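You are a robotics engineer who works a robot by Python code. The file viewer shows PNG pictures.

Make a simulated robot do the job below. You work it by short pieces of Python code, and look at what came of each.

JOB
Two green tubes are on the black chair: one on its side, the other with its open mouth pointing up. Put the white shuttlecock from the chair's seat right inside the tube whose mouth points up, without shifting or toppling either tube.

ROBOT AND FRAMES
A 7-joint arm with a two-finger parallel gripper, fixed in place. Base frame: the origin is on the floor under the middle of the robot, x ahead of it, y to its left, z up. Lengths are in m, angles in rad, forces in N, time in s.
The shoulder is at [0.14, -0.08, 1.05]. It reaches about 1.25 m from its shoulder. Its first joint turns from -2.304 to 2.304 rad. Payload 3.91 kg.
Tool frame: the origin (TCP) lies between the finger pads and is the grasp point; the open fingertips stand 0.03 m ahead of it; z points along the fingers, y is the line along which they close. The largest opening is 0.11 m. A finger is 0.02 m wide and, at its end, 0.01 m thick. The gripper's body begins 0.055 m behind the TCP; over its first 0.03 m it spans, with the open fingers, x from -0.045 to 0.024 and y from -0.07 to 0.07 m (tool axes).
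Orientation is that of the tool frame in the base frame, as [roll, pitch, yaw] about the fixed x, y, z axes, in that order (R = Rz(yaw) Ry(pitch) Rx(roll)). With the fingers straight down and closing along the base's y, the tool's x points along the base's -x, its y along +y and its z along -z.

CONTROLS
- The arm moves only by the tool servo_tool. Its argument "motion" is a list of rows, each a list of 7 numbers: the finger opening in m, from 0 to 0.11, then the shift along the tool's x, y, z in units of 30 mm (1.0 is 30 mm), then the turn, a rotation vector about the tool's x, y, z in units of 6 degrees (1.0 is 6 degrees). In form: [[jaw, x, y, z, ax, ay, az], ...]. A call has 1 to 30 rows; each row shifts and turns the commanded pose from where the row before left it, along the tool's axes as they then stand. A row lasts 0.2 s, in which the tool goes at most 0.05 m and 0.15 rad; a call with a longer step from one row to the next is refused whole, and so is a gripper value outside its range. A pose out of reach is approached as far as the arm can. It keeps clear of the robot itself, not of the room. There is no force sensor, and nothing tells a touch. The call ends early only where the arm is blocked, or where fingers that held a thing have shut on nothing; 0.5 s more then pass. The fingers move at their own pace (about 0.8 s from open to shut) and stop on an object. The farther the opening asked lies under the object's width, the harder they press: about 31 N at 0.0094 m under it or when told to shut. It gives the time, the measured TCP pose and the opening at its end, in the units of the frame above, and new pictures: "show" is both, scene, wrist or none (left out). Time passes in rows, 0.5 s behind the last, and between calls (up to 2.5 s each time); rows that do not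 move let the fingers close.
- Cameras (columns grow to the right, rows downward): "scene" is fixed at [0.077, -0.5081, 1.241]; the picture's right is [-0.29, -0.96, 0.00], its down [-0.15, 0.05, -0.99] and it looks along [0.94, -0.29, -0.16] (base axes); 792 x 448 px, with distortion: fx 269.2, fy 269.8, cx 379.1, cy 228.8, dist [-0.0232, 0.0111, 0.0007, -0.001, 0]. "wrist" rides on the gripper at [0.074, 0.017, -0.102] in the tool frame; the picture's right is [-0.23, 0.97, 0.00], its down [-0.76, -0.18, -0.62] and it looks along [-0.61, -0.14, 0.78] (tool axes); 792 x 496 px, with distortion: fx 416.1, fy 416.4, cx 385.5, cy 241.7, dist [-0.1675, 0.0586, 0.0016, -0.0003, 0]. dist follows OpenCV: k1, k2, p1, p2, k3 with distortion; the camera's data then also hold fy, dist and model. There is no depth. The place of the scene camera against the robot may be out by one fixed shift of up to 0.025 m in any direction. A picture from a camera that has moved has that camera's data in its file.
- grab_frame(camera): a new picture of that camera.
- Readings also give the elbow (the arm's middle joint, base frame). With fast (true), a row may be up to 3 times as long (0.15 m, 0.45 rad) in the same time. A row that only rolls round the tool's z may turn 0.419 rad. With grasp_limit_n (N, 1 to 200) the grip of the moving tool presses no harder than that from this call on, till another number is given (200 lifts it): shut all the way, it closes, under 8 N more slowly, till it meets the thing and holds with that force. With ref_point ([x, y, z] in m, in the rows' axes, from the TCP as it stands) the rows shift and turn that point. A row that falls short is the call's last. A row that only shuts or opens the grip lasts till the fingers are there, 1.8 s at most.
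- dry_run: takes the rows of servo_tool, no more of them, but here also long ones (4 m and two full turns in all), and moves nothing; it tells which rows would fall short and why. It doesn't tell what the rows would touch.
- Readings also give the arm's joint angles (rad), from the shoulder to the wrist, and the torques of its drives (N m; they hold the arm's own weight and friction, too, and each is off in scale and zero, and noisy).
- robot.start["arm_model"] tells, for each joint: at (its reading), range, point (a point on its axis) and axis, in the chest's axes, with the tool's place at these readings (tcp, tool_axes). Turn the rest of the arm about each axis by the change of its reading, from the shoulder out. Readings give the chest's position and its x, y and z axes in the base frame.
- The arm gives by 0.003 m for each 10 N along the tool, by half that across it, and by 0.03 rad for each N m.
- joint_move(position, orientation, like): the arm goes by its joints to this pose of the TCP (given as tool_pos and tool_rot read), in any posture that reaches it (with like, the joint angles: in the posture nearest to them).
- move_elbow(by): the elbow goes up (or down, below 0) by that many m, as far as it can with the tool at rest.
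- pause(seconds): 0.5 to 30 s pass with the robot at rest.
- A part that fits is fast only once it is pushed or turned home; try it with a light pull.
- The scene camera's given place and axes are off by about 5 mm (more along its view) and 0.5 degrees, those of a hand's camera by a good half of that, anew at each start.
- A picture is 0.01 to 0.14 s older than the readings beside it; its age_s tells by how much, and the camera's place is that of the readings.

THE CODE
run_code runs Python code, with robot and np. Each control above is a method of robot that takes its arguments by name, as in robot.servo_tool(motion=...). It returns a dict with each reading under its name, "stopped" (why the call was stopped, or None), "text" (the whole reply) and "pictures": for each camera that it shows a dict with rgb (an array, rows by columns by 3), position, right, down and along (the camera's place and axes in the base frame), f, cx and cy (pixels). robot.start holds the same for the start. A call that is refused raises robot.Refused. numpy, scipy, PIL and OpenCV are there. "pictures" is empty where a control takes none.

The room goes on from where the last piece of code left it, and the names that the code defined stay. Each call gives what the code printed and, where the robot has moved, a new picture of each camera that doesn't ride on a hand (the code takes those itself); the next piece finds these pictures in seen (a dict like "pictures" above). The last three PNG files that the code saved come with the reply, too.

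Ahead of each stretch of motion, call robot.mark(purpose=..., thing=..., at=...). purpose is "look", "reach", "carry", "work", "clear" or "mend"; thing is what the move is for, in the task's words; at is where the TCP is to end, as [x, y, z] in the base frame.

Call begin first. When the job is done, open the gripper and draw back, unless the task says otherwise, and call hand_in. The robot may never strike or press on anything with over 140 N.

Request:
begin()

```text
The code runs in /workdir/runs/start0.
time_s: 0.0
tool_pos: [0.642, -0.0791, 1.1143]
tool_rot: [-3.141, 0.0, -3.141]
gripper_width: 0.1102
joint angles: [0.0, 0.063, 0.002, 2.161, 0.0, 0.918, 0.002]
joint torques: [0.84, -20.04, 0.04, -15.07, -0.17, 0.0, -0.06]
elbow: [0.2165, -0.0822, 1.5862]
chest position: [0.1403, -0.0004, 1.0496]
chest axes: [[1.0, 0.0, 0.0], [0.0, 1.0, 0.0], [0.0, 0.0, 1.0]]
at 0 s; pictures: scene
```

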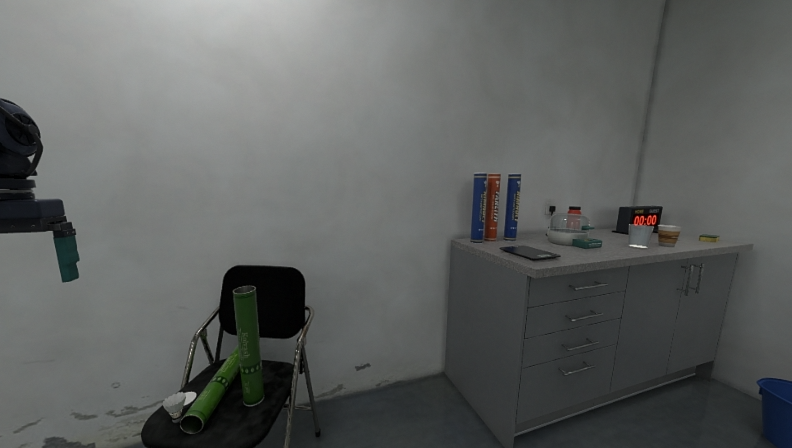

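```python
import cv2, json
from PIL import Image
print({k:v for k,v in robot.start.items() if k not in('pictures',)})
s=robot.grab_frame(camera='scene'); w=robot.grab_frame(camera='wrist')
S=s['pictures']['scene']; W=w['pictures']['wrist']
print({k:v for k,v in S.items() if k!='rgb'}); print({k:v for k,v in W.items() if k!='rgb'})
def crop(rgb,x0,y0,x1,y1,sc,name,gamma=1.0):
    im=rgb[y0:y1,x0:x1].astype(np.float32)
    im=(255*(im/255)**gamma).clip(0,255).astype(np.uint8)
    Image.fromarray(cv2.resize(im,None,fx=sc,fy=sc,interpolation=cv2.INTER_CUBIC)).save(name)
crop(S['rgb'],120,250,340,448,5,'a.png',0.7)
Image.fromarray(W['rgb']).save('w.png')
```

```text
{'stopped': None, 'text': 'time_s: 0.0\ntool_pos: [0.642, -0.0791, 1.1143]\ntool_rot: [-3.141, 0.0, -3.141]\ngripper_width: 0.1102\njoint angles: [0.0, 0.063, 0.002, 2.161, 0.0, 0.918, 0.002]\njoint torques: [0.84, -20.04, 0.04, -15.07, -0.17, 0.0, -0.06]\nelbow: [0.2165, -0.0822, 1.5862]\nchest position: [0.1403, -0.0004, 1.0496]\nchest axes: [[1.0, 0.0, 0.0], [0.0, 1.0, 0.0], [0.0, 0.0, 1.0]]', 'time_s': 0.0, 'tool_pos': [0.642, -0.0791, 1.1143], 'tool_rot': [-3.141, 0.0, -3.141], 'gripper_width': 0.1102, 'joint angles': [0.0, 0.063, 0.002, 2.161, 0.0, 0.918, 0.002], 'joint torques': [0.84, -20.04, 0.04, -15.07, -0.17, 0.0, -0.06], 'elbow': [0.2165, -0.0822, 1.5862], 'chest position': [0.1403, -0.0004, 1.0496], 'chest axes': [[1.0, 0.0, 0.0], [0.0, 1.0, 0.0], [0.0, 0.0, 1.0]], 'arm_model': {'at': [0.00017, 0.06248, 0.00122, 2.16124, -0.00017, 0.91804, 0.00105], 'range': [[-2.25147, 2.25147], [-1.46608, 2.05949], [-2.56563, 2.56563], [0.03491, 2.56563], [-2.86234, 2.86234], [-2.00713, 2.00713], [-3.00197, 3.00197]], 'point': [[0.0, -0.08, -0.1698], [0.0, -0.08, 0.0002], [0.0101, -0.08, 0.1621], [0.0781, -0.0799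, 0.5372], [0.2321, -0.0798, 0.4755], [0.5017, -0.0795, 0.2693], [0.5017, -0.0795, 0.1993]], 'axis': [[0.0, 0.0, -1.0], [0.0002, 1.0, 0.0], [0.0623, 0.0, 0.9981], [-0.001, 1.0, 0.0], [0.7944, 0.0008, -0.6074], [-0.001, 1.0, 0.0], [-0.0001, 0.0, -1.0]], 'slides': [False, False, False, False, False, False, False], 'tcp': [0.5017, -0.0795, 0.0643], 'tool_axes': [[-1.0, 0.0, 0.0001], [0.0, 1.0, 0.0], [-0.0001, 0.0, -1.0]]}}
{'position': array([ 0.077 , -0.5081,  1.241 ]), 'right': array([-0.2897, -0.9571,  0.    ]), 'down': array([-0.1537,  0.0465, -0.987 ]), 'along': array([ 0.9447, -0.2859, -0.1605]), 'f': 269.2, 'cx': 379.1, 'cy': 228.8, 'fy': 269.8, 'dist': array([-0.0232,  0.0111,  0.0007, -0.001 ,  0.    ]), 'model': 'radial', 'age_s': 0.037}
{'position': array([ 0.5686, -0.063 ,  1.2165]), 'right': array([2.276e-01, 9.737e-01, 5.000e-04]), 'down': array([ 0.7624, -0.1785,  0.6221]), 'along': array([ 0.6058, -0.1412, -0.783 ]), 'f': 416.1, 'cx': 385.5, 'cy': 241.7, 'fy': 416.4, 'dist': array([-0.1675,  0.0586,  0.0016, -0.0003,  0.    ]), 'model': 'radial', 'age_s': 0.041}
at 0 s; pictures: a.png, w.png
```

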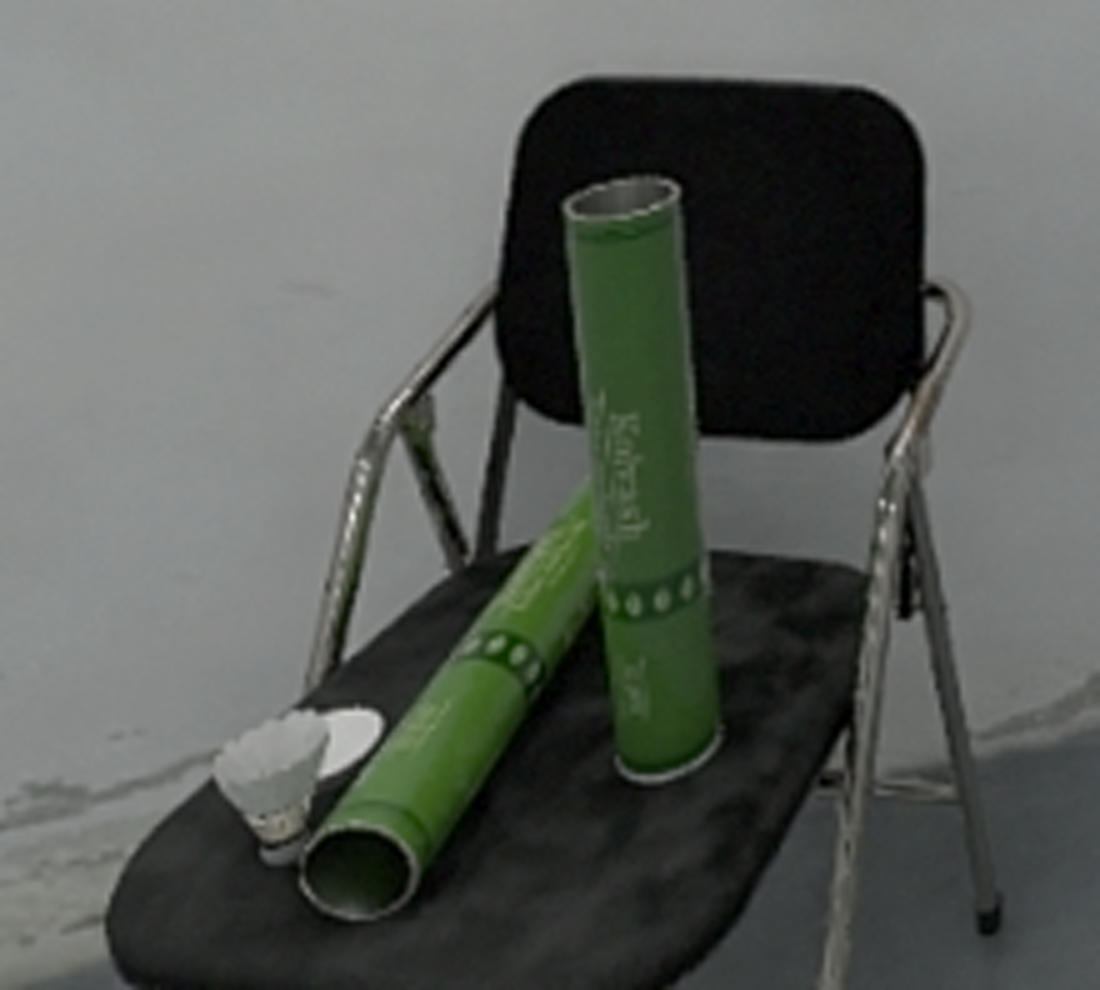

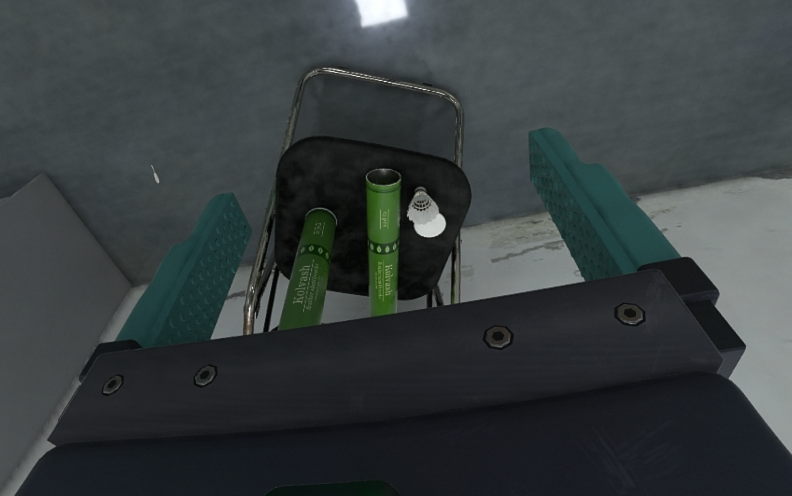

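```python
crop(S['rgb'],150,375,220,440,14,'a.png',0.7)
crop(W['rgb'],350,155,470,255,9,'b.png',0.7)
crop(W['rgb'],260,120,480,340,4,'c.png',0.6)
def ray(C,u,v):
    K=np.array([[C['f'],0,C['cx']],[0,C['fy'],C['cy']],[0,0,1]])
    p=cv2.undistortPointsIter(np.array([[[u,v]]],float),K,np.array(C['dist']),None,None,(3,100,1e-10))[0,0]
    d=p[0]*C['right']+p[1]*C['down']+C['along']
    return np.array(C['position']),d/np.linalg.norm(d)
def proj(C,P):
    P=np.atleast_2d(np.array(P,float))-C['position']
    Q=np.stack([P@C['right'],P@C['down'],P@C['along']],1)
    K=np.array([[C['f'],0,C['cx']],[0,C['fy'],C['cy']],[0,0,1]])
    return cv2.projectPoints(Q,np.zeros(3),np.zeros(3),K,np.array(C['dist']))[0][:,0]
def tri(*rs):
    A=np.zeros((3,3));b=np.zeros(3)
    for o,d in rs:
        M=np.eye(3)-np.outer(d,d);A+=M;b+=M@o
    p=np.linalg.solve(A,b)
    return p,[float(np.linalg.norm(np.cross(p-o,d))) for o,d in rs]
def atz(r,z):
    o,d=r;return o+d*(z-o[2])/d[2]
np.set_printoptions(precision=4,suppress=True)
print('lying mouth',tri(ray(S,191.5,424),ray(W,383,177)))
print('cork',tri(ray(S,176,420),ray(W,421,191)))
print('tubebase',tri(ray(S,253,401),ray(W,321,220)))
```

```text
lying mouth (array([ 0.9596, -0.1558,  0.497 ]), [0.00662500490912387, 0.006625004909123695])
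cork (array([ 1.0229, -0.0891,  0.4719]), [0.007629878402765015, 0.007629878402765091])
tubebase (array([ 1.0528, -0.3196,  0.4597]), [0.008266773555575145, 0.008266773555575008])
at 0 s; pictures: a.png, b.png, c.png
```

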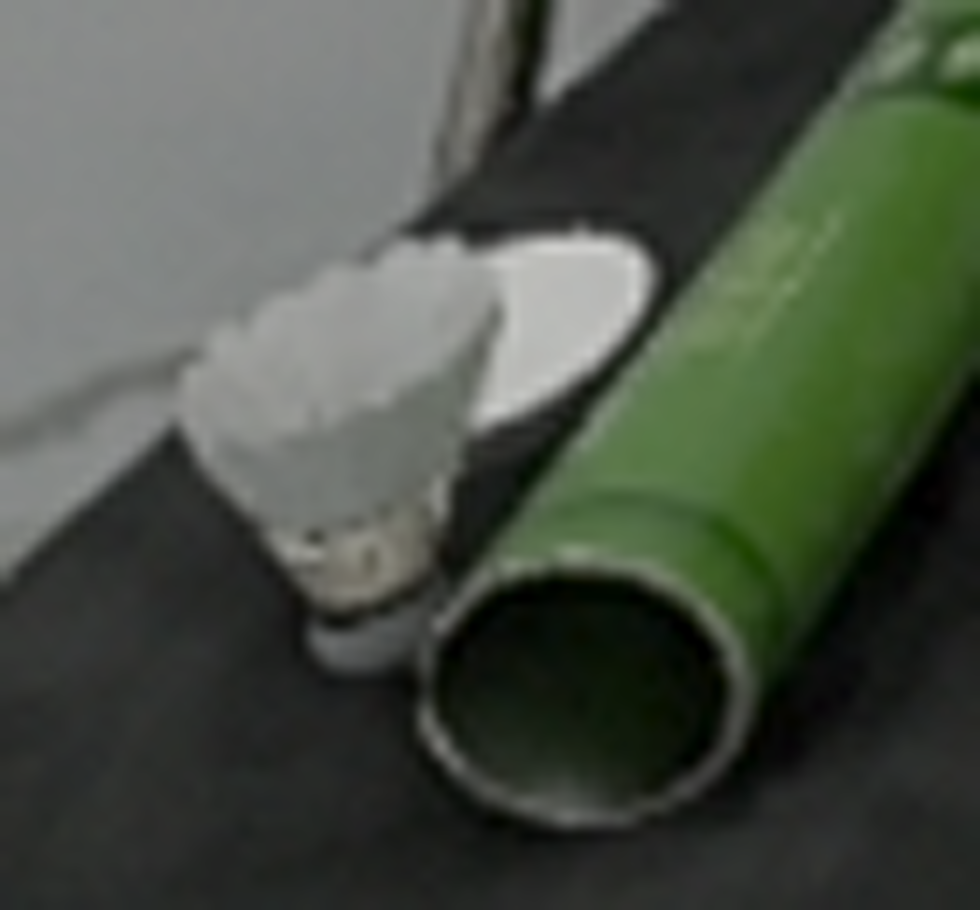

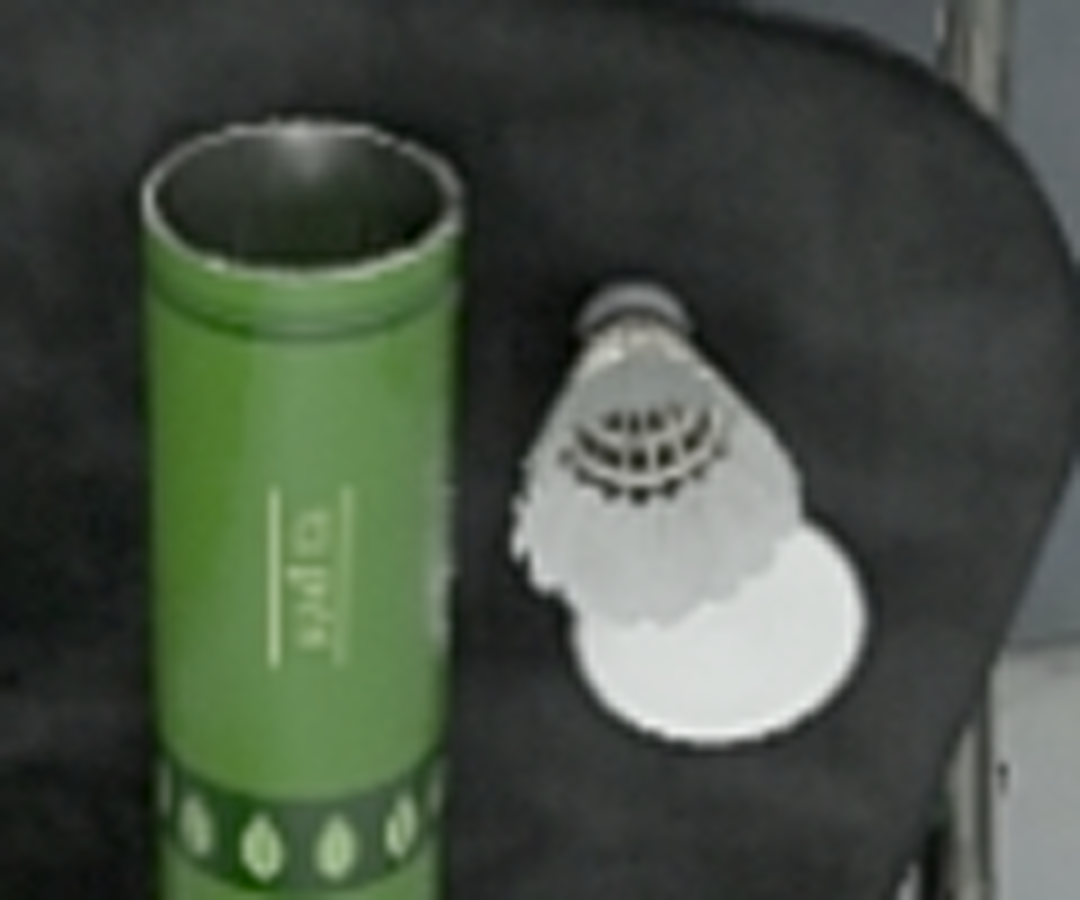

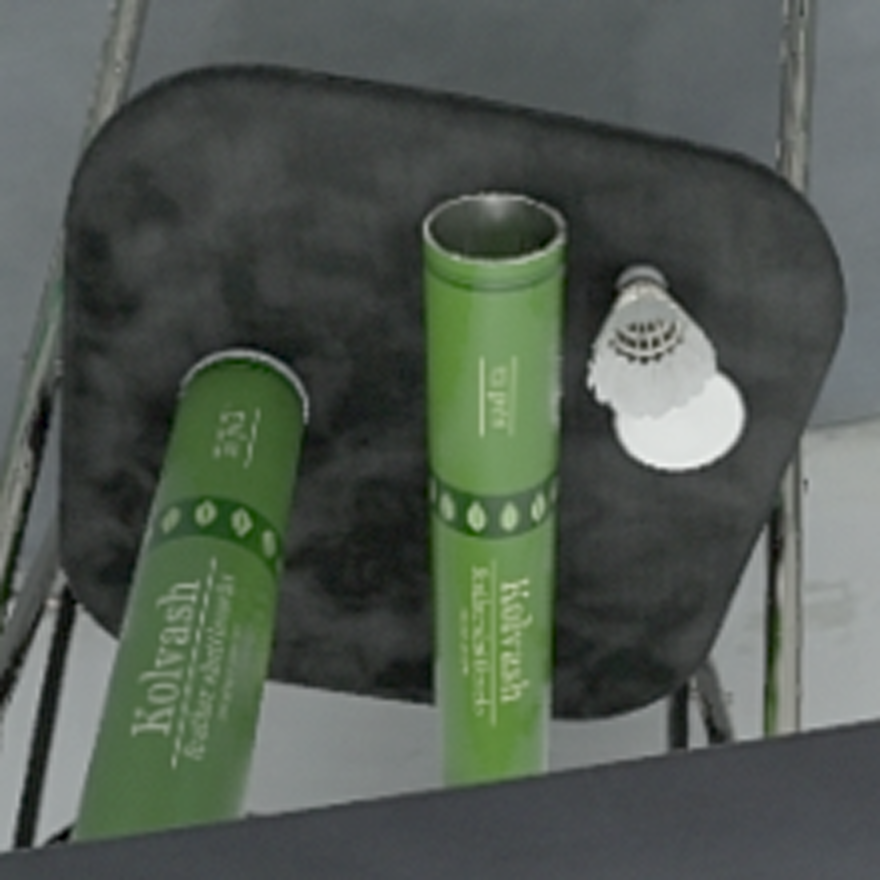

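```python
crop(S['rgb'],222,275,272,315,20,'a.png',0.7)
crop(S['rgb'],0,190,110,300,9,'b.png',0.7)
crop(S['rgb'],230,375,280,415,20,'c.png',0.7)
def c2p(x,y,x0,y0,sc): return (x0+(x+0.5)/sc-0.5,y0+(y+0.5)/sc-0.5)
print('lying mouth',tri(ray(S,*c2p(587,690,150,375,14)),ray(W,*c2p(303,197,350,155,9))))
print('skirt rim',tri(ray(S,*c2p(342,342,150,375,14)),ray(W,*c2p(657,515,350,155,9))))
print('cap',tri(ray(S,*c2p(510,335,150,375,14)),ray(W,*c2p(720,628,350,155,9))))
print('cork band',tri(ray(S,*c2p(378,585,150,375,14)),ray(W,*c2p(636,345,350,155,9))))
o,d=ray(S,244.3,289.3); t=(1.053-o[0])/d[0]; print('top',o+t*d)
print(proj(S,[[0.642,-0.0791-0.06,1.1143-0.03],[0.642,-0.0791+0.06,1.1143-0.03]]))
```

```text
lying mouth (array([ 0.9588, -0.1555,  0.4977]), [0.005911253176555824, 0.005911253176555735])
skirt rim (array([ 1.0207, -0.0917,  0.5518]), [0.006977526001741995, 0.006977526001741972])
cap (array([ 1.1092, -0.0871,  0.478 ]), [0.00558561144373932, 0.0055856114437390966])
cork band (array([ 1.0196, -0.0919,  0.4863]), [0.006010633174752235, 0.006010633174751806])
top [ 1.053  -0.3179  0.8873]
[[ 74.5282 279.1824]
 [-31.0162 288.0735]]
at 0 s; pictures: a.png, b.png, c.png
```

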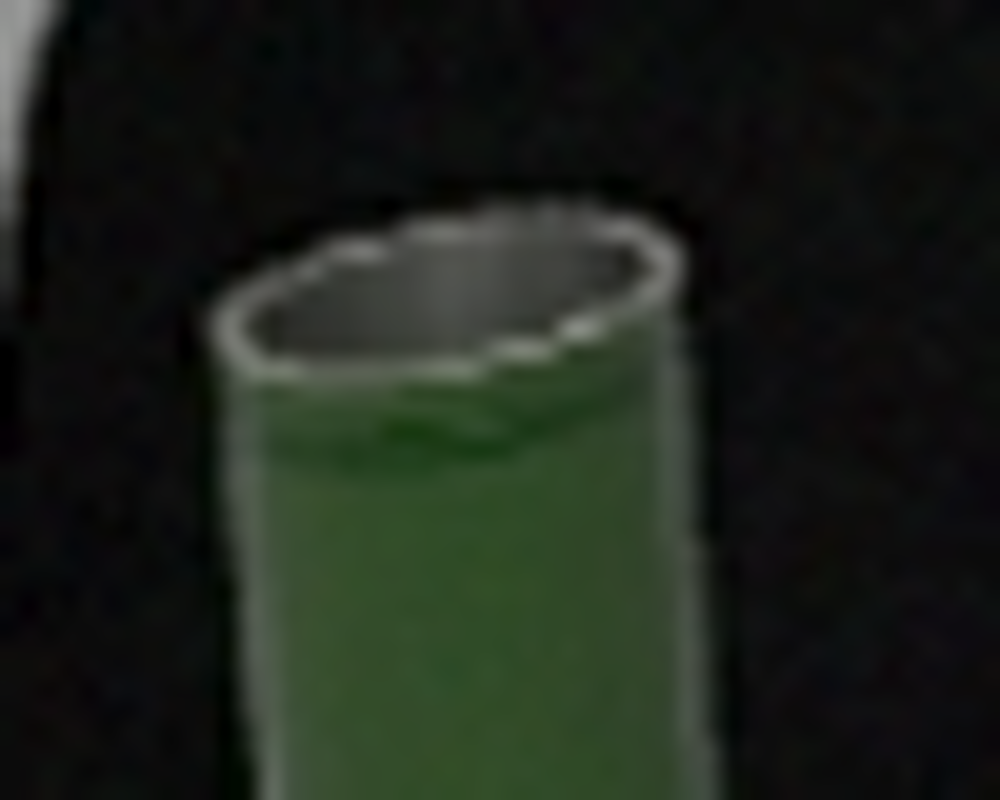

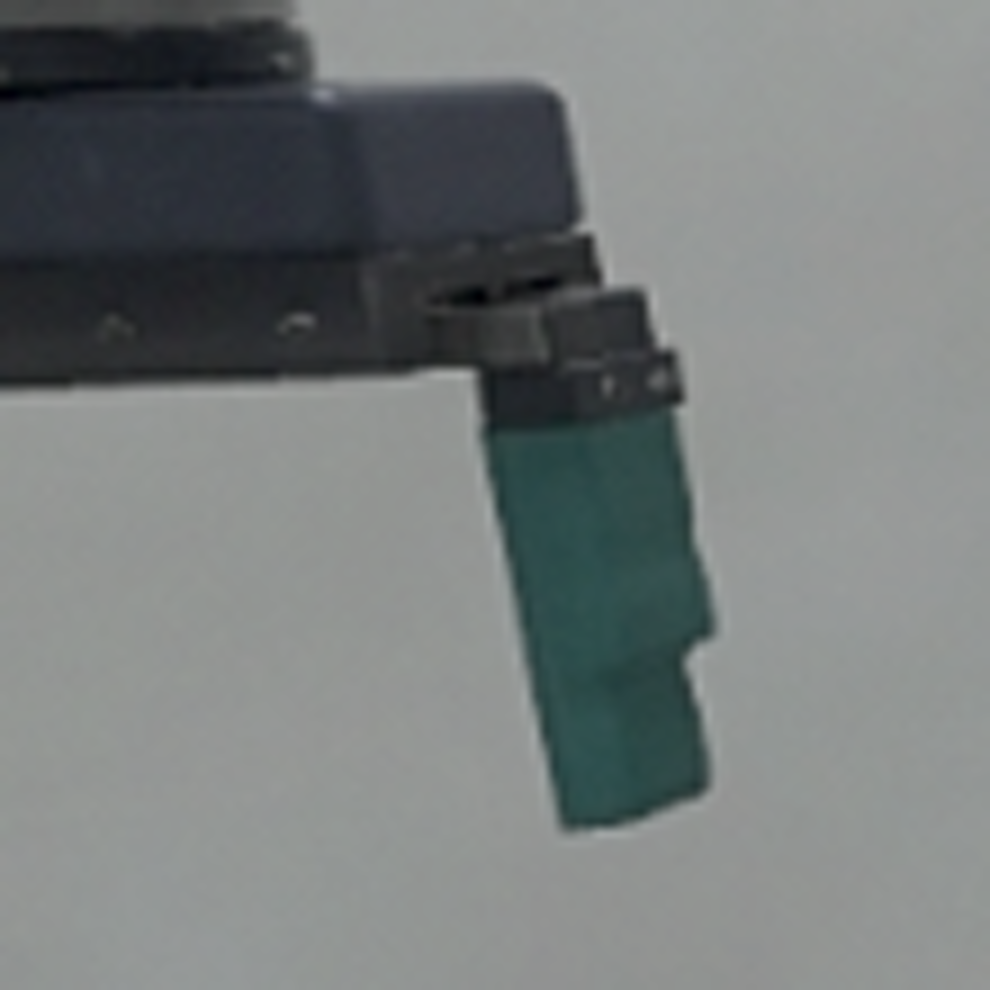

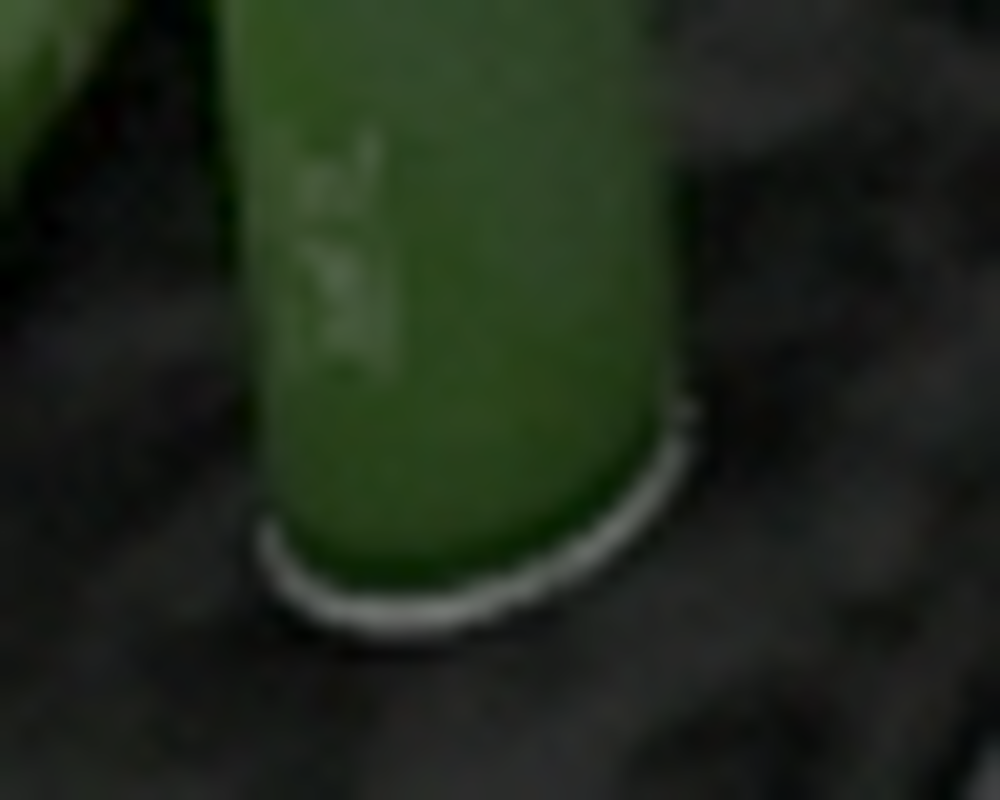

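```python
from scipy.spatial.transform import Rotation as Rot, Slerp
Rdown=np.diag([-1.,1,-1])
def Ryaw(deg): return Rot.from_euler('z',deg,degrees=True).as_matrix()@Rdown
def pose(r): return np.array(r['tool_pos']),Rot.from_euler('xyz',r['tool_rot']).as_matrix()
def bez(P,t):
    P=[np.array(p,float) for p in P]
    while len(P)>1: P=[a*(1-t)+b*t for a,b in zip(P[:-1],P[1:])]
    return P[0]
def mkrows(p0,R0,poses):
    rows=[];p,R=p0,R0
    for q,Q,j in poses:
        rows.append([float(j)]+list(map(float,R.T@(q-p)/0.03))+list(map(float,Rot.from_matrix(R.T@Q).as_rotvec()/np.radians(6))))
        p,R=q,Q
    return rows
def curve(ctrl,R0,R1,n,j0,j1,rot_end=1.0):
    ts=np.linspace(0,1,400);pts=np.array([bez(ctrl,t) for t in ts])
    L=np.r_[0,np.cumsum(np.linalg.norm(np.diff(pts,axis=0),axis=1))]
    sl=Slerp([0,1],Rot.from_matrix([R0,R1]));out=[]
    for i in range(1,n+1):
        u=i/n;s=u*u*(3-2*u)
        t=np.interp(s*L[-1],L,ts)
        ur=min(1,u/rot_end);sr=ur*ur*(3-2*ur)
        out.append((bez(ctrl,t),sl(sr).as_matrix(),j1 if u>0.3 else j0))
    return out
p0,R0=pose(robot.start)
Rg=Ryaw(-70)
pre=np.array([1.02,-0.088,0.65])
path=curve([p0,[0.85,-0.08,1.02],[1.02,-0.088,0.85],pre],R0,Rg,20,0.11,0.09)
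rows=mkrows(p0,R0,path)
print(np.linalg.norm(np.array(rows)[:,1:4],axis=1).max()*0.03,np.linalg.norm(np.array(rows)[:,4:],axis=1).max()*0.1047)
print(robot.dry_run(motion=rows)['text'])
```

```text
0.047213904560071664 0.09135142686494242
every row is in reach
at 0 s; pictures: scene
```

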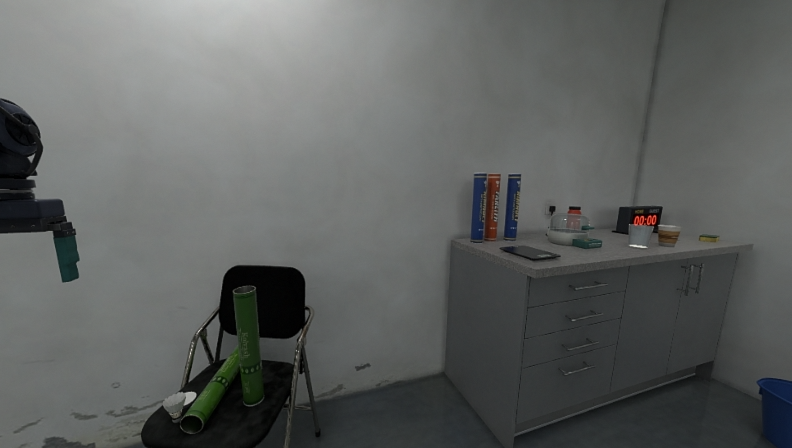

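```python
robot.mark(purpose='reach',thing='white shuttlecock',at=[1.02,-0.09,0.565])
r1=robot.servo_tool(motion=rows,show='both')
print(r1['text'])
W1=robot.grab_frame(camera='wrist')['pictures']['wrist'];S1=robot.grab_frame(camera='scene')['pictures']['scene']
Image.fromarray(W1['rgb']).save('w.png')
crop(S1['rgb'],100,250,320,448,5,'a.png',0.7)
```

```text
time_s: 4.5
tool_pos: [1.0197, -0.0887, 0.6498]
tool_rot: [-3.139, -0.003, 1.917]
gripper_width: 0.09
joint angles: [-0.103, 1.211, -0.201, 1.227, 0.283, 0.733, 1.042]
joint torques: [0.39, -56.35, -3.91, -12.8, -0.12, 0.1, -0.05]
elbow: [0.6586, -0.0346, 1.1966]
joints allow a turn about the tool's z of: [2.269, -4.712]
chest position: [0.1403, -0.0004, 1.0496]
chest axes: [[1.0, 0.0, -0.0001], [0.0, 1.0, 0.0], [0.0001, 0.0, 1.0]]
at 5 s; pictures: scene, w.png, a.png
```

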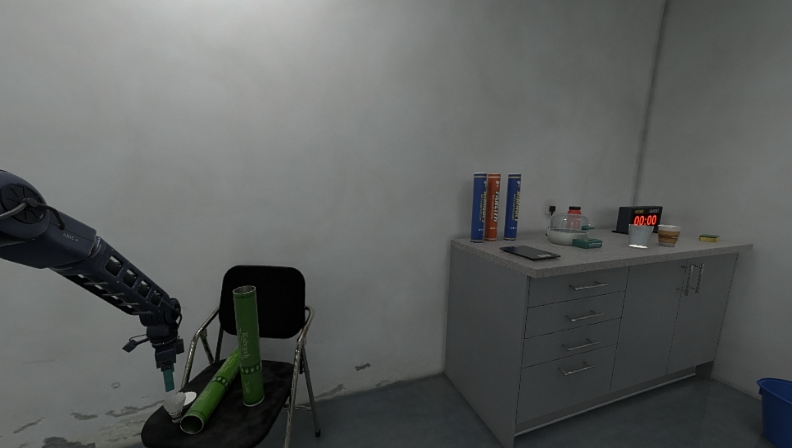

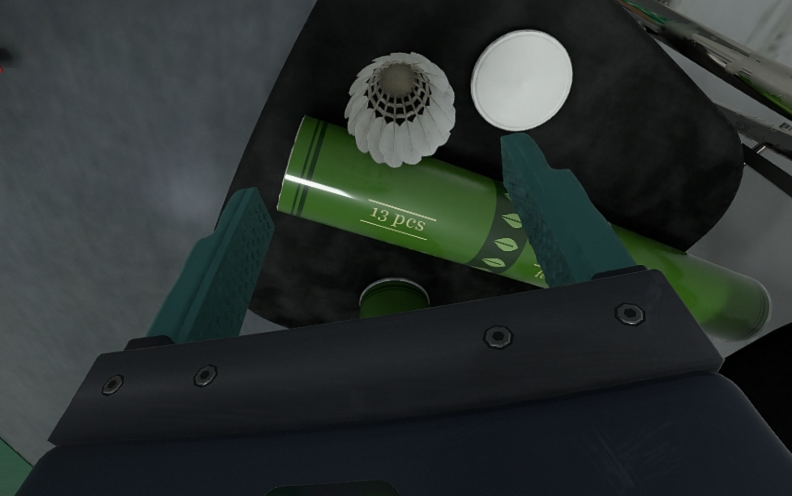

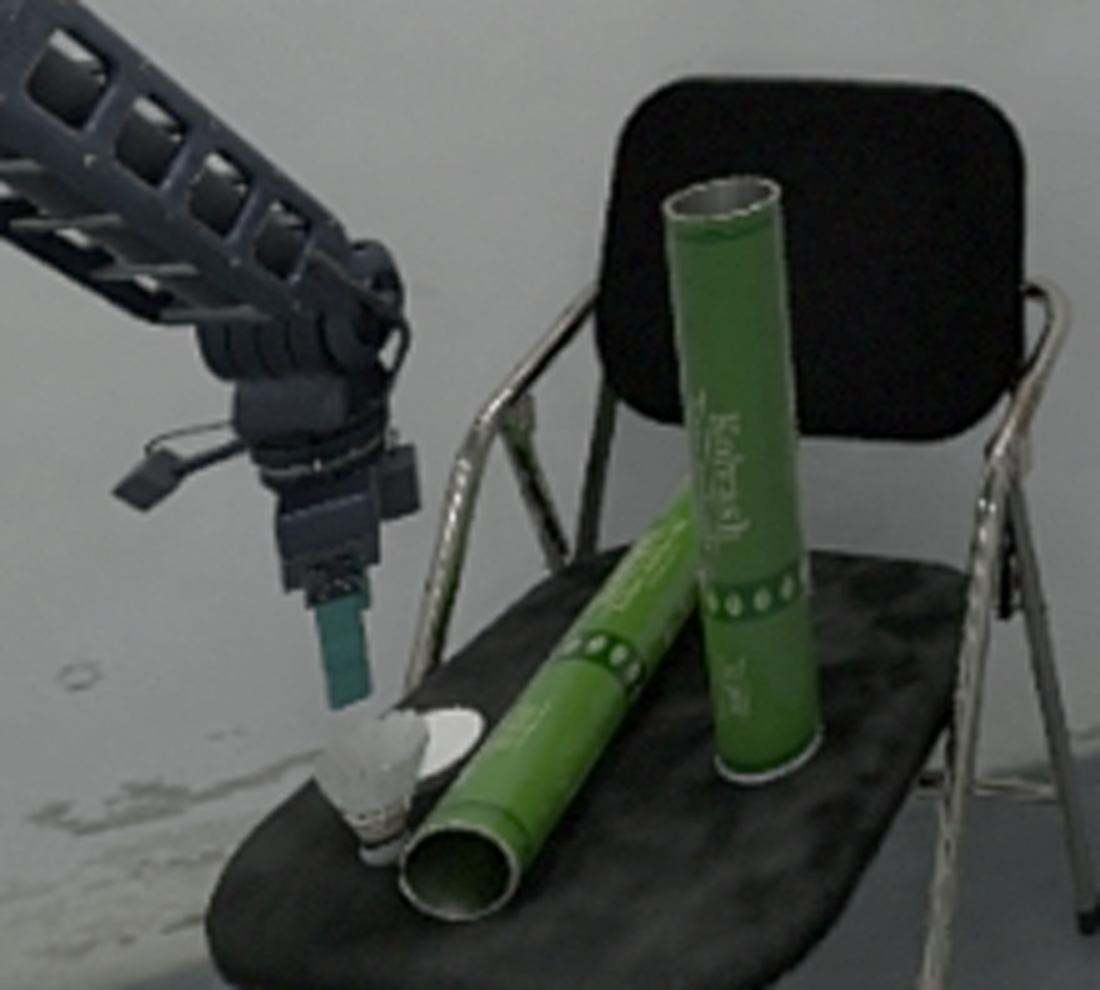

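```python
crop(W1['rgb'],335,45,465,175,8,'a.png',0.7)
crop(W1['rgb'],345,265,445,325,10,'b.png',0.6)
crop(W['rgb'],295,195,345,235,20,'c.png',0.6)
print({k:v for k,v in W1.items() if k!='rgb'})
print('rim',tri(ray(W1,400,108),ray(W,*c2p(657,490,350,155,9))))
print('cap',tri(ray(W1,522,82),ray(W,*c2p(720,628,350,155,9))))
print('cork',tri(ray(W1,397,79),ray(W,*c2p(636,345,350,155,9))))
```

```text
{'position': array([ 1.0104, -0.0151,  0.7522]), 'right': array([ 0.9931,  0.1176, -0.0027]), 'down': array([ 0.0936, -0.7769,  0.6227]), 'along': array([ 0.0711, -0.6187, -0.7825]), 'f': 416.1, 'cx': 385.5, 'cy': 241.7, 'fy': 416.4, 'dist': array([-0.1675,  0.0586,  0.0016, -0.0003,  0.    ]), 'model': 'radial', 'age_s': 0.039}
rim (array([ 1.0275, -0.0942,  0.5403]), [0.001770345407804563, 0.0017703454078044475])
cap (array([ 1.1109, -0.0881,  0.4798]), [0.003120649488971224, 0.003120649488970961])
cork (array([ 1.0269, -0.0953,  0.4823]), [0.0009635558982235839, 0.0009635558982234002])
at 5 s; pictures: a.png, b.png, c.png
```

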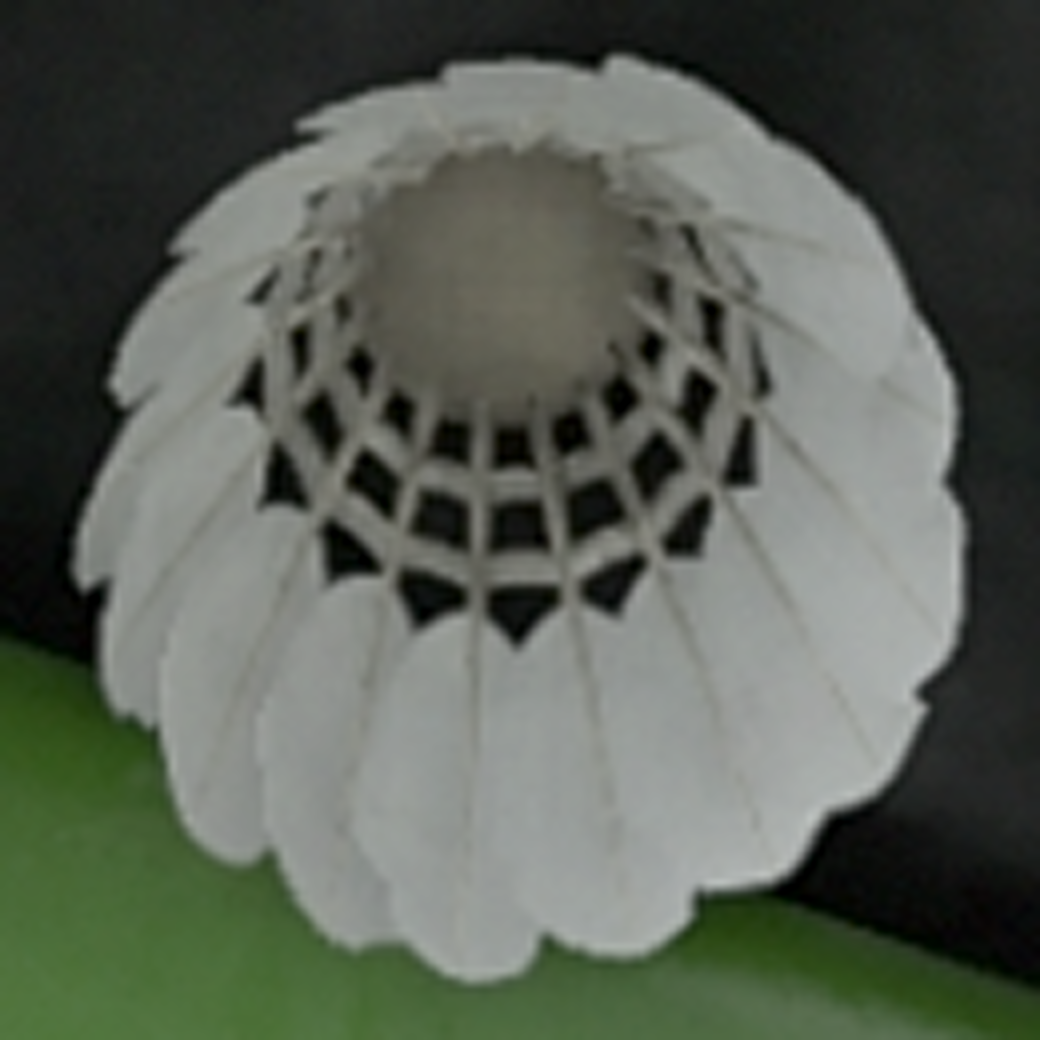

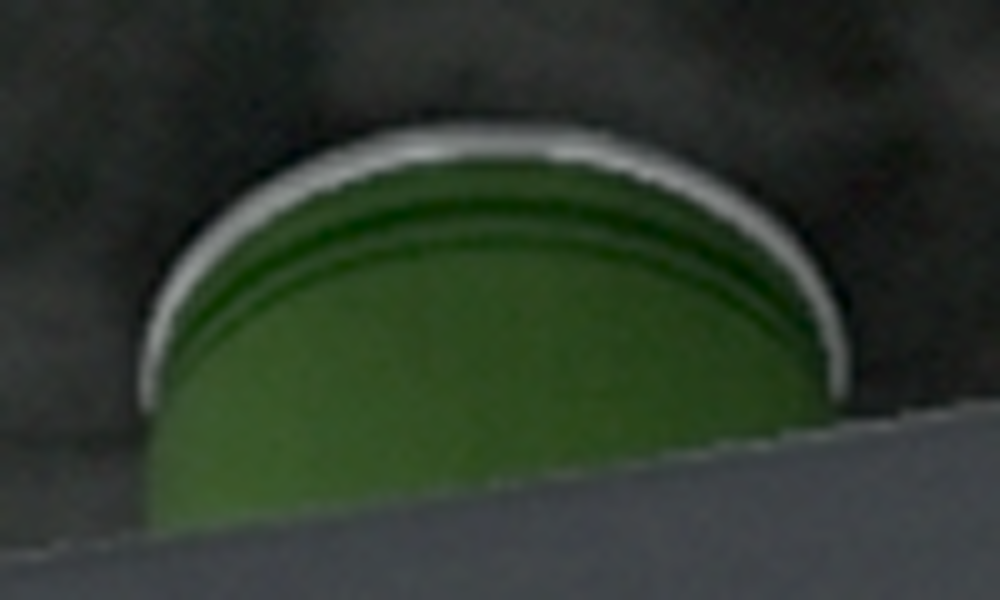

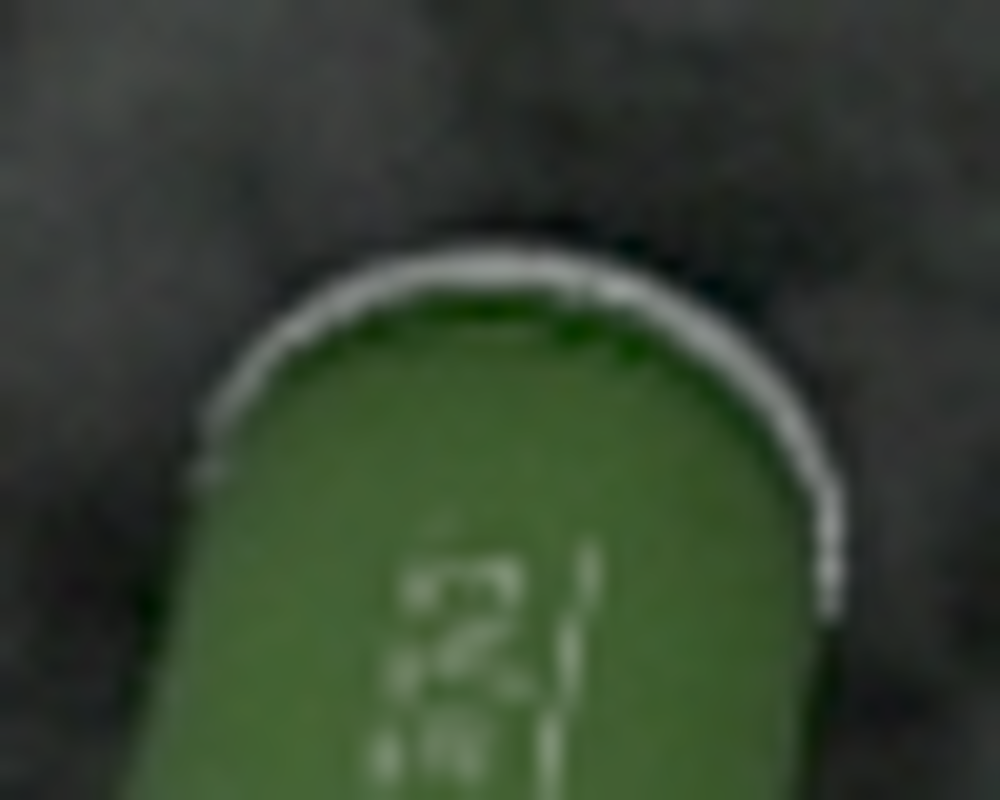

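```python
crop(W1['rgb'],460,20,585,175,7,'a.png',0.7)
crop(W1['rgb'],215,175,295,245,12,'b.png',0.6)
crop(S1['rgb'],150,355,190,400,20,'c.png',0.6)
p1,R1=pose(r1)
for sy in(-1,1):
  for x in(-0.01,0.01):
    for y in (0.045,0.055):
      P=p1+R1@np.array([x,sy*y,0.03]);print(x,sy*y,proj(W1,P),proj(S1,P))
```

```text
-0.01 -0.045 [[282.1337 219.2202]] [[175.957  385.5462]]
-0.01 -0.055 [[259.1337 223.9835]] [[175.9397 387.4405]]
0.01 -0.045 [[262.3586 176.2081]] [[167.9017 388.3785]]
0.01 -0.055 [[238.0781 181.9608]] [[167.8041 390.3291]]
-0.01 0.045 [[513.4012 174.1052]] [[176.0891 369.9839]]
-0.01 0.055 [[540.1441 169.212 ]] [[176.1016 368.404 ]]
0.01 0.045 [[510.2055 124.0096]] [[168.6896 372.3771]]
0.01 0.055 [[539.0193 118.6953]] [[168.7683 370.755 ]]
at 5 s; pictures: a.png, b.png, c.png
```

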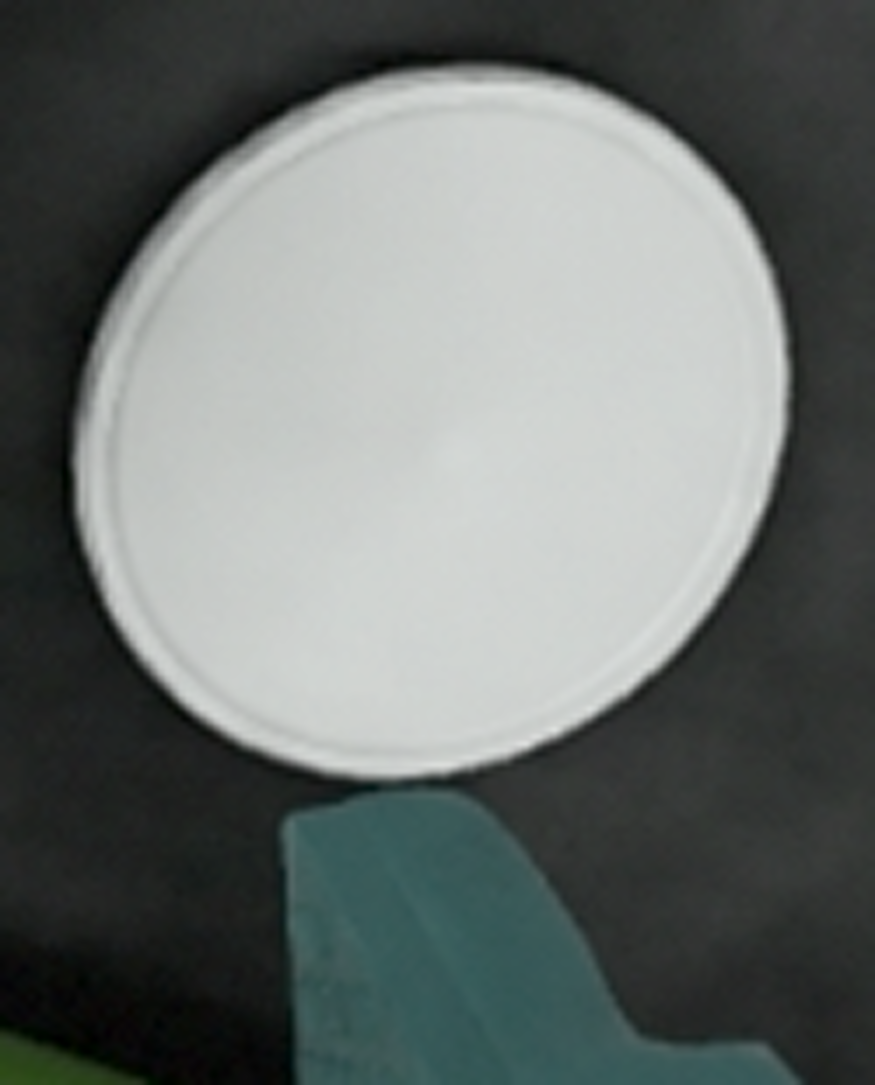

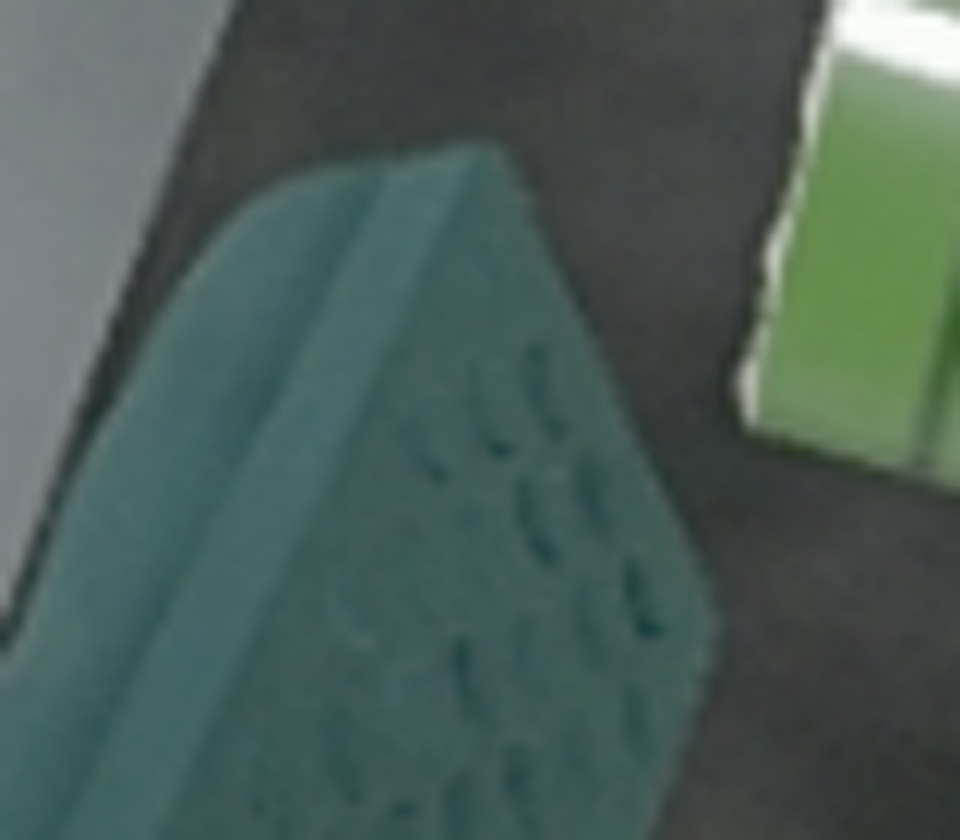

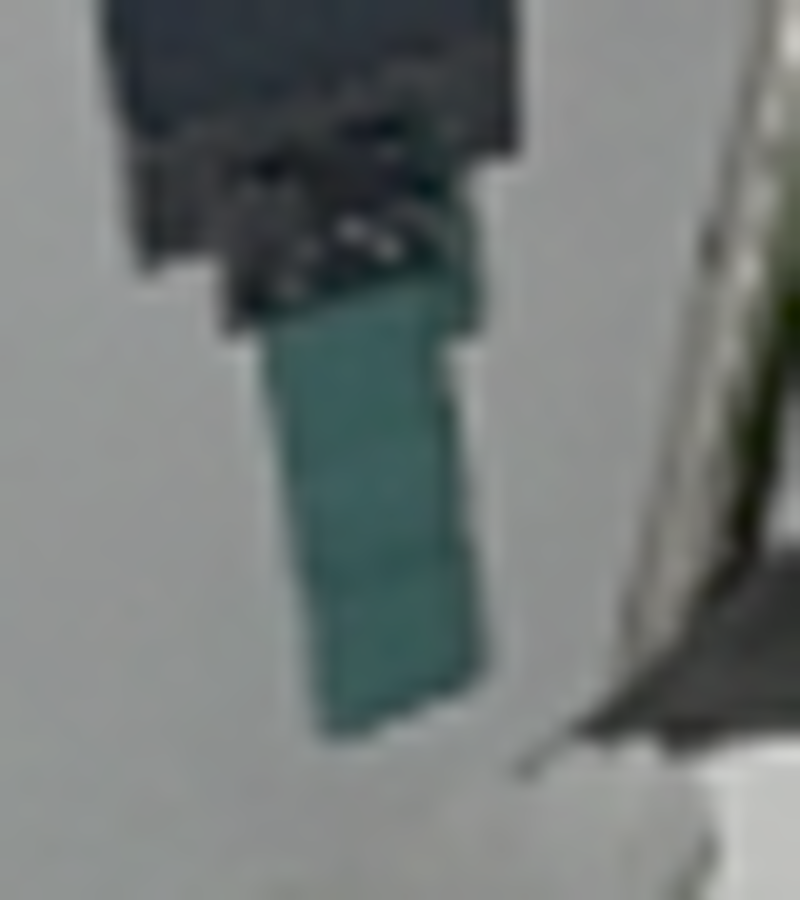

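```python
from scipy.optimize import least_squares
def corr(C,d):
    A=np.stack([C['right'],C['down'],C['along']],1)
    D=dict(C);D['position']=C['position']+A@d[:3]
    A2=A@Rot.from_rotvec(d[3:]).as_matrix()
    D['right'],D['down'],D['along']=A2.T
    return D
def cp(L,x0,y0,sc): return np.array([c2p(x,y,x0,y0,sc) for x,y in L])
cams={'W':W,'W1':W1,'S':S}
# known points
kp=[('W1',p1+R1@[0.01,-0.045,0.03],c2p(490,140,215,175,12),1.5),
    ('W1',p1+R1@[-0.01,-0.045,0.03],c2p(724,620,215,175,12),1.5),
    ('W1',p1+R1@[0.01,0.045,0.03],c2p(281,815,460,20,7),1.5),
    ('W1',p1+R1@[-0.01,0.045,0.03],(503,183),2.5),
    ('S',p1+R1@[0,-0.051,0.03],c2p(403,716,150,355,20),0.5),
    ('S',p0+R0@[0.01,-0.055,0.03],c2p(562,832,0,190,9),0.7)]
circ={'rim':[('W1',cp([(450,65),(615,55),(770,135),(880,235),(955,400),(965,600),(900,770),(790,880),(630,955),(480,980),(345,945),(210,855),(115,710),(78,560),(115,375),(180,240),(305,120)],335,45,8),1.5),
             ('W',cp([(515,540),(540,588),(625,620),(675,620),(740,590),(795,540),(800,490),(770,425),(720,375),(650,352),(580,385),(530,470)],350,155,9),1.2),
             ('S',cp([(180,390),(225,325),(320,272),(420,240),(495,280),(470,340),(400,385),(320,430),(240,442)],150,375,14),1.0)],
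      'cap':[('W1',cp([(480,68),(650,115),(760,240),(790,390),(755,540),(660,670),(520,755),(380,778),(230,735),(125,630),(85,480),(130,290),(220,175),(340,98)],460,20,7),0.7),
             ('W',cp([(575,630),(600,695),(660,735),(720,745),(790,725),(845,680),(866,615),(850,560),(815,525)],350,155,9),0.7),
             ('S',cp([(500,245),(580,232),(640,245),(655,280),(620,335),(560,385),(490,420)],150,375,14),0.7)],
      'base':[('W1',cp([(150,390),(175,300),(250,215),(360,160),(500,138),(640,168),(750,230),(815,305),(840,385)],345,265,10),0.7),
              ('W',cp([(210,440),(280,350),(380,285),(490,267),(610,290),(720,355),(795,440),(830,530),(828,600)],295,195,20),0.5),
              ('S',cp([(265,535),(310,595),(400,617),(500,595),(600,540),(660,480),(685,430)],230,375,20),0.5)],
      'top':[('S',cp([(225,330),(270,287),(350,248),(440,226),(550,213),(640,228),(672,265),(640,300),(580,326),(520,349),(430,370),(340,375),(260,366)],222,275,20),0.4)]}
names=list(circ)
def unpack(x):
    cs={k:corr(C,x[:6] if k[0]=='W' else x[6:12]) for k,C in cams.items()}
    return cs,{n:x[12+4*i:16+4*i] for i,n in enumerate(names)}
def cres(C,c,pts):
    out=[]
    for u,v in pts:
        th=np.linspace(0,2*np.pi,361)
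        break
    Q=proj(C,np.stack([c[0]+c[3]*np.cos(th),c[1]+c[3]*np.sin(th),c[2]+0*th],1))
    M=(Q[1:]+Q[:-1])/2;T=Q[1:]-Q[:-1];T/=np.linalg.norm(T,axis=1)[:,None]
    for p in pts:
        i=np.argmin(((M-p)**2).sum(1));d=p-M[i];out.append(T[i,0]*d[1]-T[i,1]*d[0])
    return np.array(out)
def res(x):
    cs,cc=unpack(x)
    r=[x[:3]/0.003,x[3:6]/0.005,x[6:9]/0.015,x[9:12]/0.009]
    for k,P,uv,sg in kp: r.append((proj(cs[k],P)[0]-uv)/sg)
    for n in names:
        for k,pts,sg in circ[n]: r.append(cres(cs[k],cc[n],pts)/sg)
    r.append((cc['top'][:2]-cc['base'][:2])/0.002)
    return np.concatenate(r)
x0=np.r_[np.zeros(12),1.025,-0.093,0.545,0.032,1.11,-0.088,0.478,0.036,1.055,-0.32,0.465,0.036,1.055,-0.32,0.885,0.035]
sol=least_squares(res,x0,x_scale=0.003,diff_step=None)
sd=np.sqrt(np.diag(np.linalg.inv(sol.jac.T@sol.jac)))
print(sol.cost,len(sol.fun));print(sol.x[:6],sol.x[6:12])
for i,n in enumerate(names): print(n,sol.x[12+4*i:16+4*i],sd[12+4*i:16+4*i])
print(sol.fun[:24])
```

```text
39.49885121143347 132
[ 0.0026 -0.0029 -0.0033  0.0005  0.0039  0.0026] [-0.0078 -0.0003  0.0032 -0.0013  0.0098 -0.001 ]
rim [ 1.0302 -0.0903  0.5408  0.031 ] [0.0005 0.0007 0.0017 0.0003]
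cap [ 1.1161 -0.0832  0.4723  0.0354] [0.001  0.0007 0.0025 0.0003]
base [ 1.0586 -0.3205  0.4612  0.035 ] [0.0006 0.0011 0.0016 0.0004]
top [ 1.0586 -0.3209  0.8855  0.0348] [0.0021 0.0018 0.0016 0.0007]
[ 0.8658 -0.9754 -1.1155  0.0935  0.7789  0.5226 -0.5202 -0.0202  0.2109
 -0.1408  1.0929 -0.111   0.6036 -0.198   0.8226  0.8189 -0.8885 -0.8903
 -0.2994  0.042  -0.4762 -1.9184 -0.1804  0.0526]
at 5 s; pictures: none, as the robot has not moved
```

```python
dW=sol.x[:6].copy();dS=sol.x[6:12].copy()
g=np.array([1.0302,-0.0903,0.553])
robot.mark(purpose='reach',thing='white shuttlecock',at=g.tolist())
rows=mkrows(p1,R1,curve([p1,[g[0],g[1],0.62],[g[0],g[1],0.60],g],R1,Rg,6,0.09,0.09))
r2=robot.servo_tool(motion=rows)
print(r2['text'])
W2=robot.grab_frame(camera='wrist')['pictures']['wrist'];S2=robot.grab_frame(camera='scene')['pictures']['scene']
def overlay(C,circles,box,sc,name,gamma=0.7):
    x0,y0,x1,y1=box
    im=(255*(C['rgb'][y0:y1,x0:x1]/255.)**gamma).astype(np.uint8)
    im=cv2.resize(im,None,fx=sc,fy=sc,interpolation=cv2.INTER_CUBIC)
    th=np.linspace(0,2*np.pi,73)
    for c in circles:
        Q=proj(C,np.stack([c[0]+c[3]*np.cos(th),c[1]+c[3]*np.sin(th),c[2]+0*th],1))
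        Q=(Q-[x0,y0]+0.5)*sc-0.5
        for q in Q: cv2.circle(im,(int(round(q[0])),int(round(q[1]))),1,(255,0,0),-1)
    Image.fromarray(im).save(name)
overlay(corr(W2,dW),[sol.x[12:16]],(200,60,600,340),3,'w.png')
crop(S2['rgb'],130,360,240,448,9,'a.png',0.7)
```

```text
time_s: 6.3
tool_pos: [1.0306, -0.0914, 0.5532]
tool_rot: [3.138, 0.003, 1.918]
gripper_width: 0.09
joint angles: [-0.089, 1.377, -0.192, 1.086, 0.291, 0.702, 1.051]
joint torques: [0.64, -57.7, -3.16, -12.25, -0.16, -0.04, -0.08]
elbow: [0.6783, -0.0406, 1.1126]
joints allow a turn about the tool's z of: [2.269, -4.712]
chest position: [0.1403, -0.0004, 1.0496]
chest axes: [[1.0, 0.0, -0.0001], [0.0, 1.0, 0.0], [0.0001, 0.0, 1.0]]
at 6 s; pictures: scene, w.png, a.png
```

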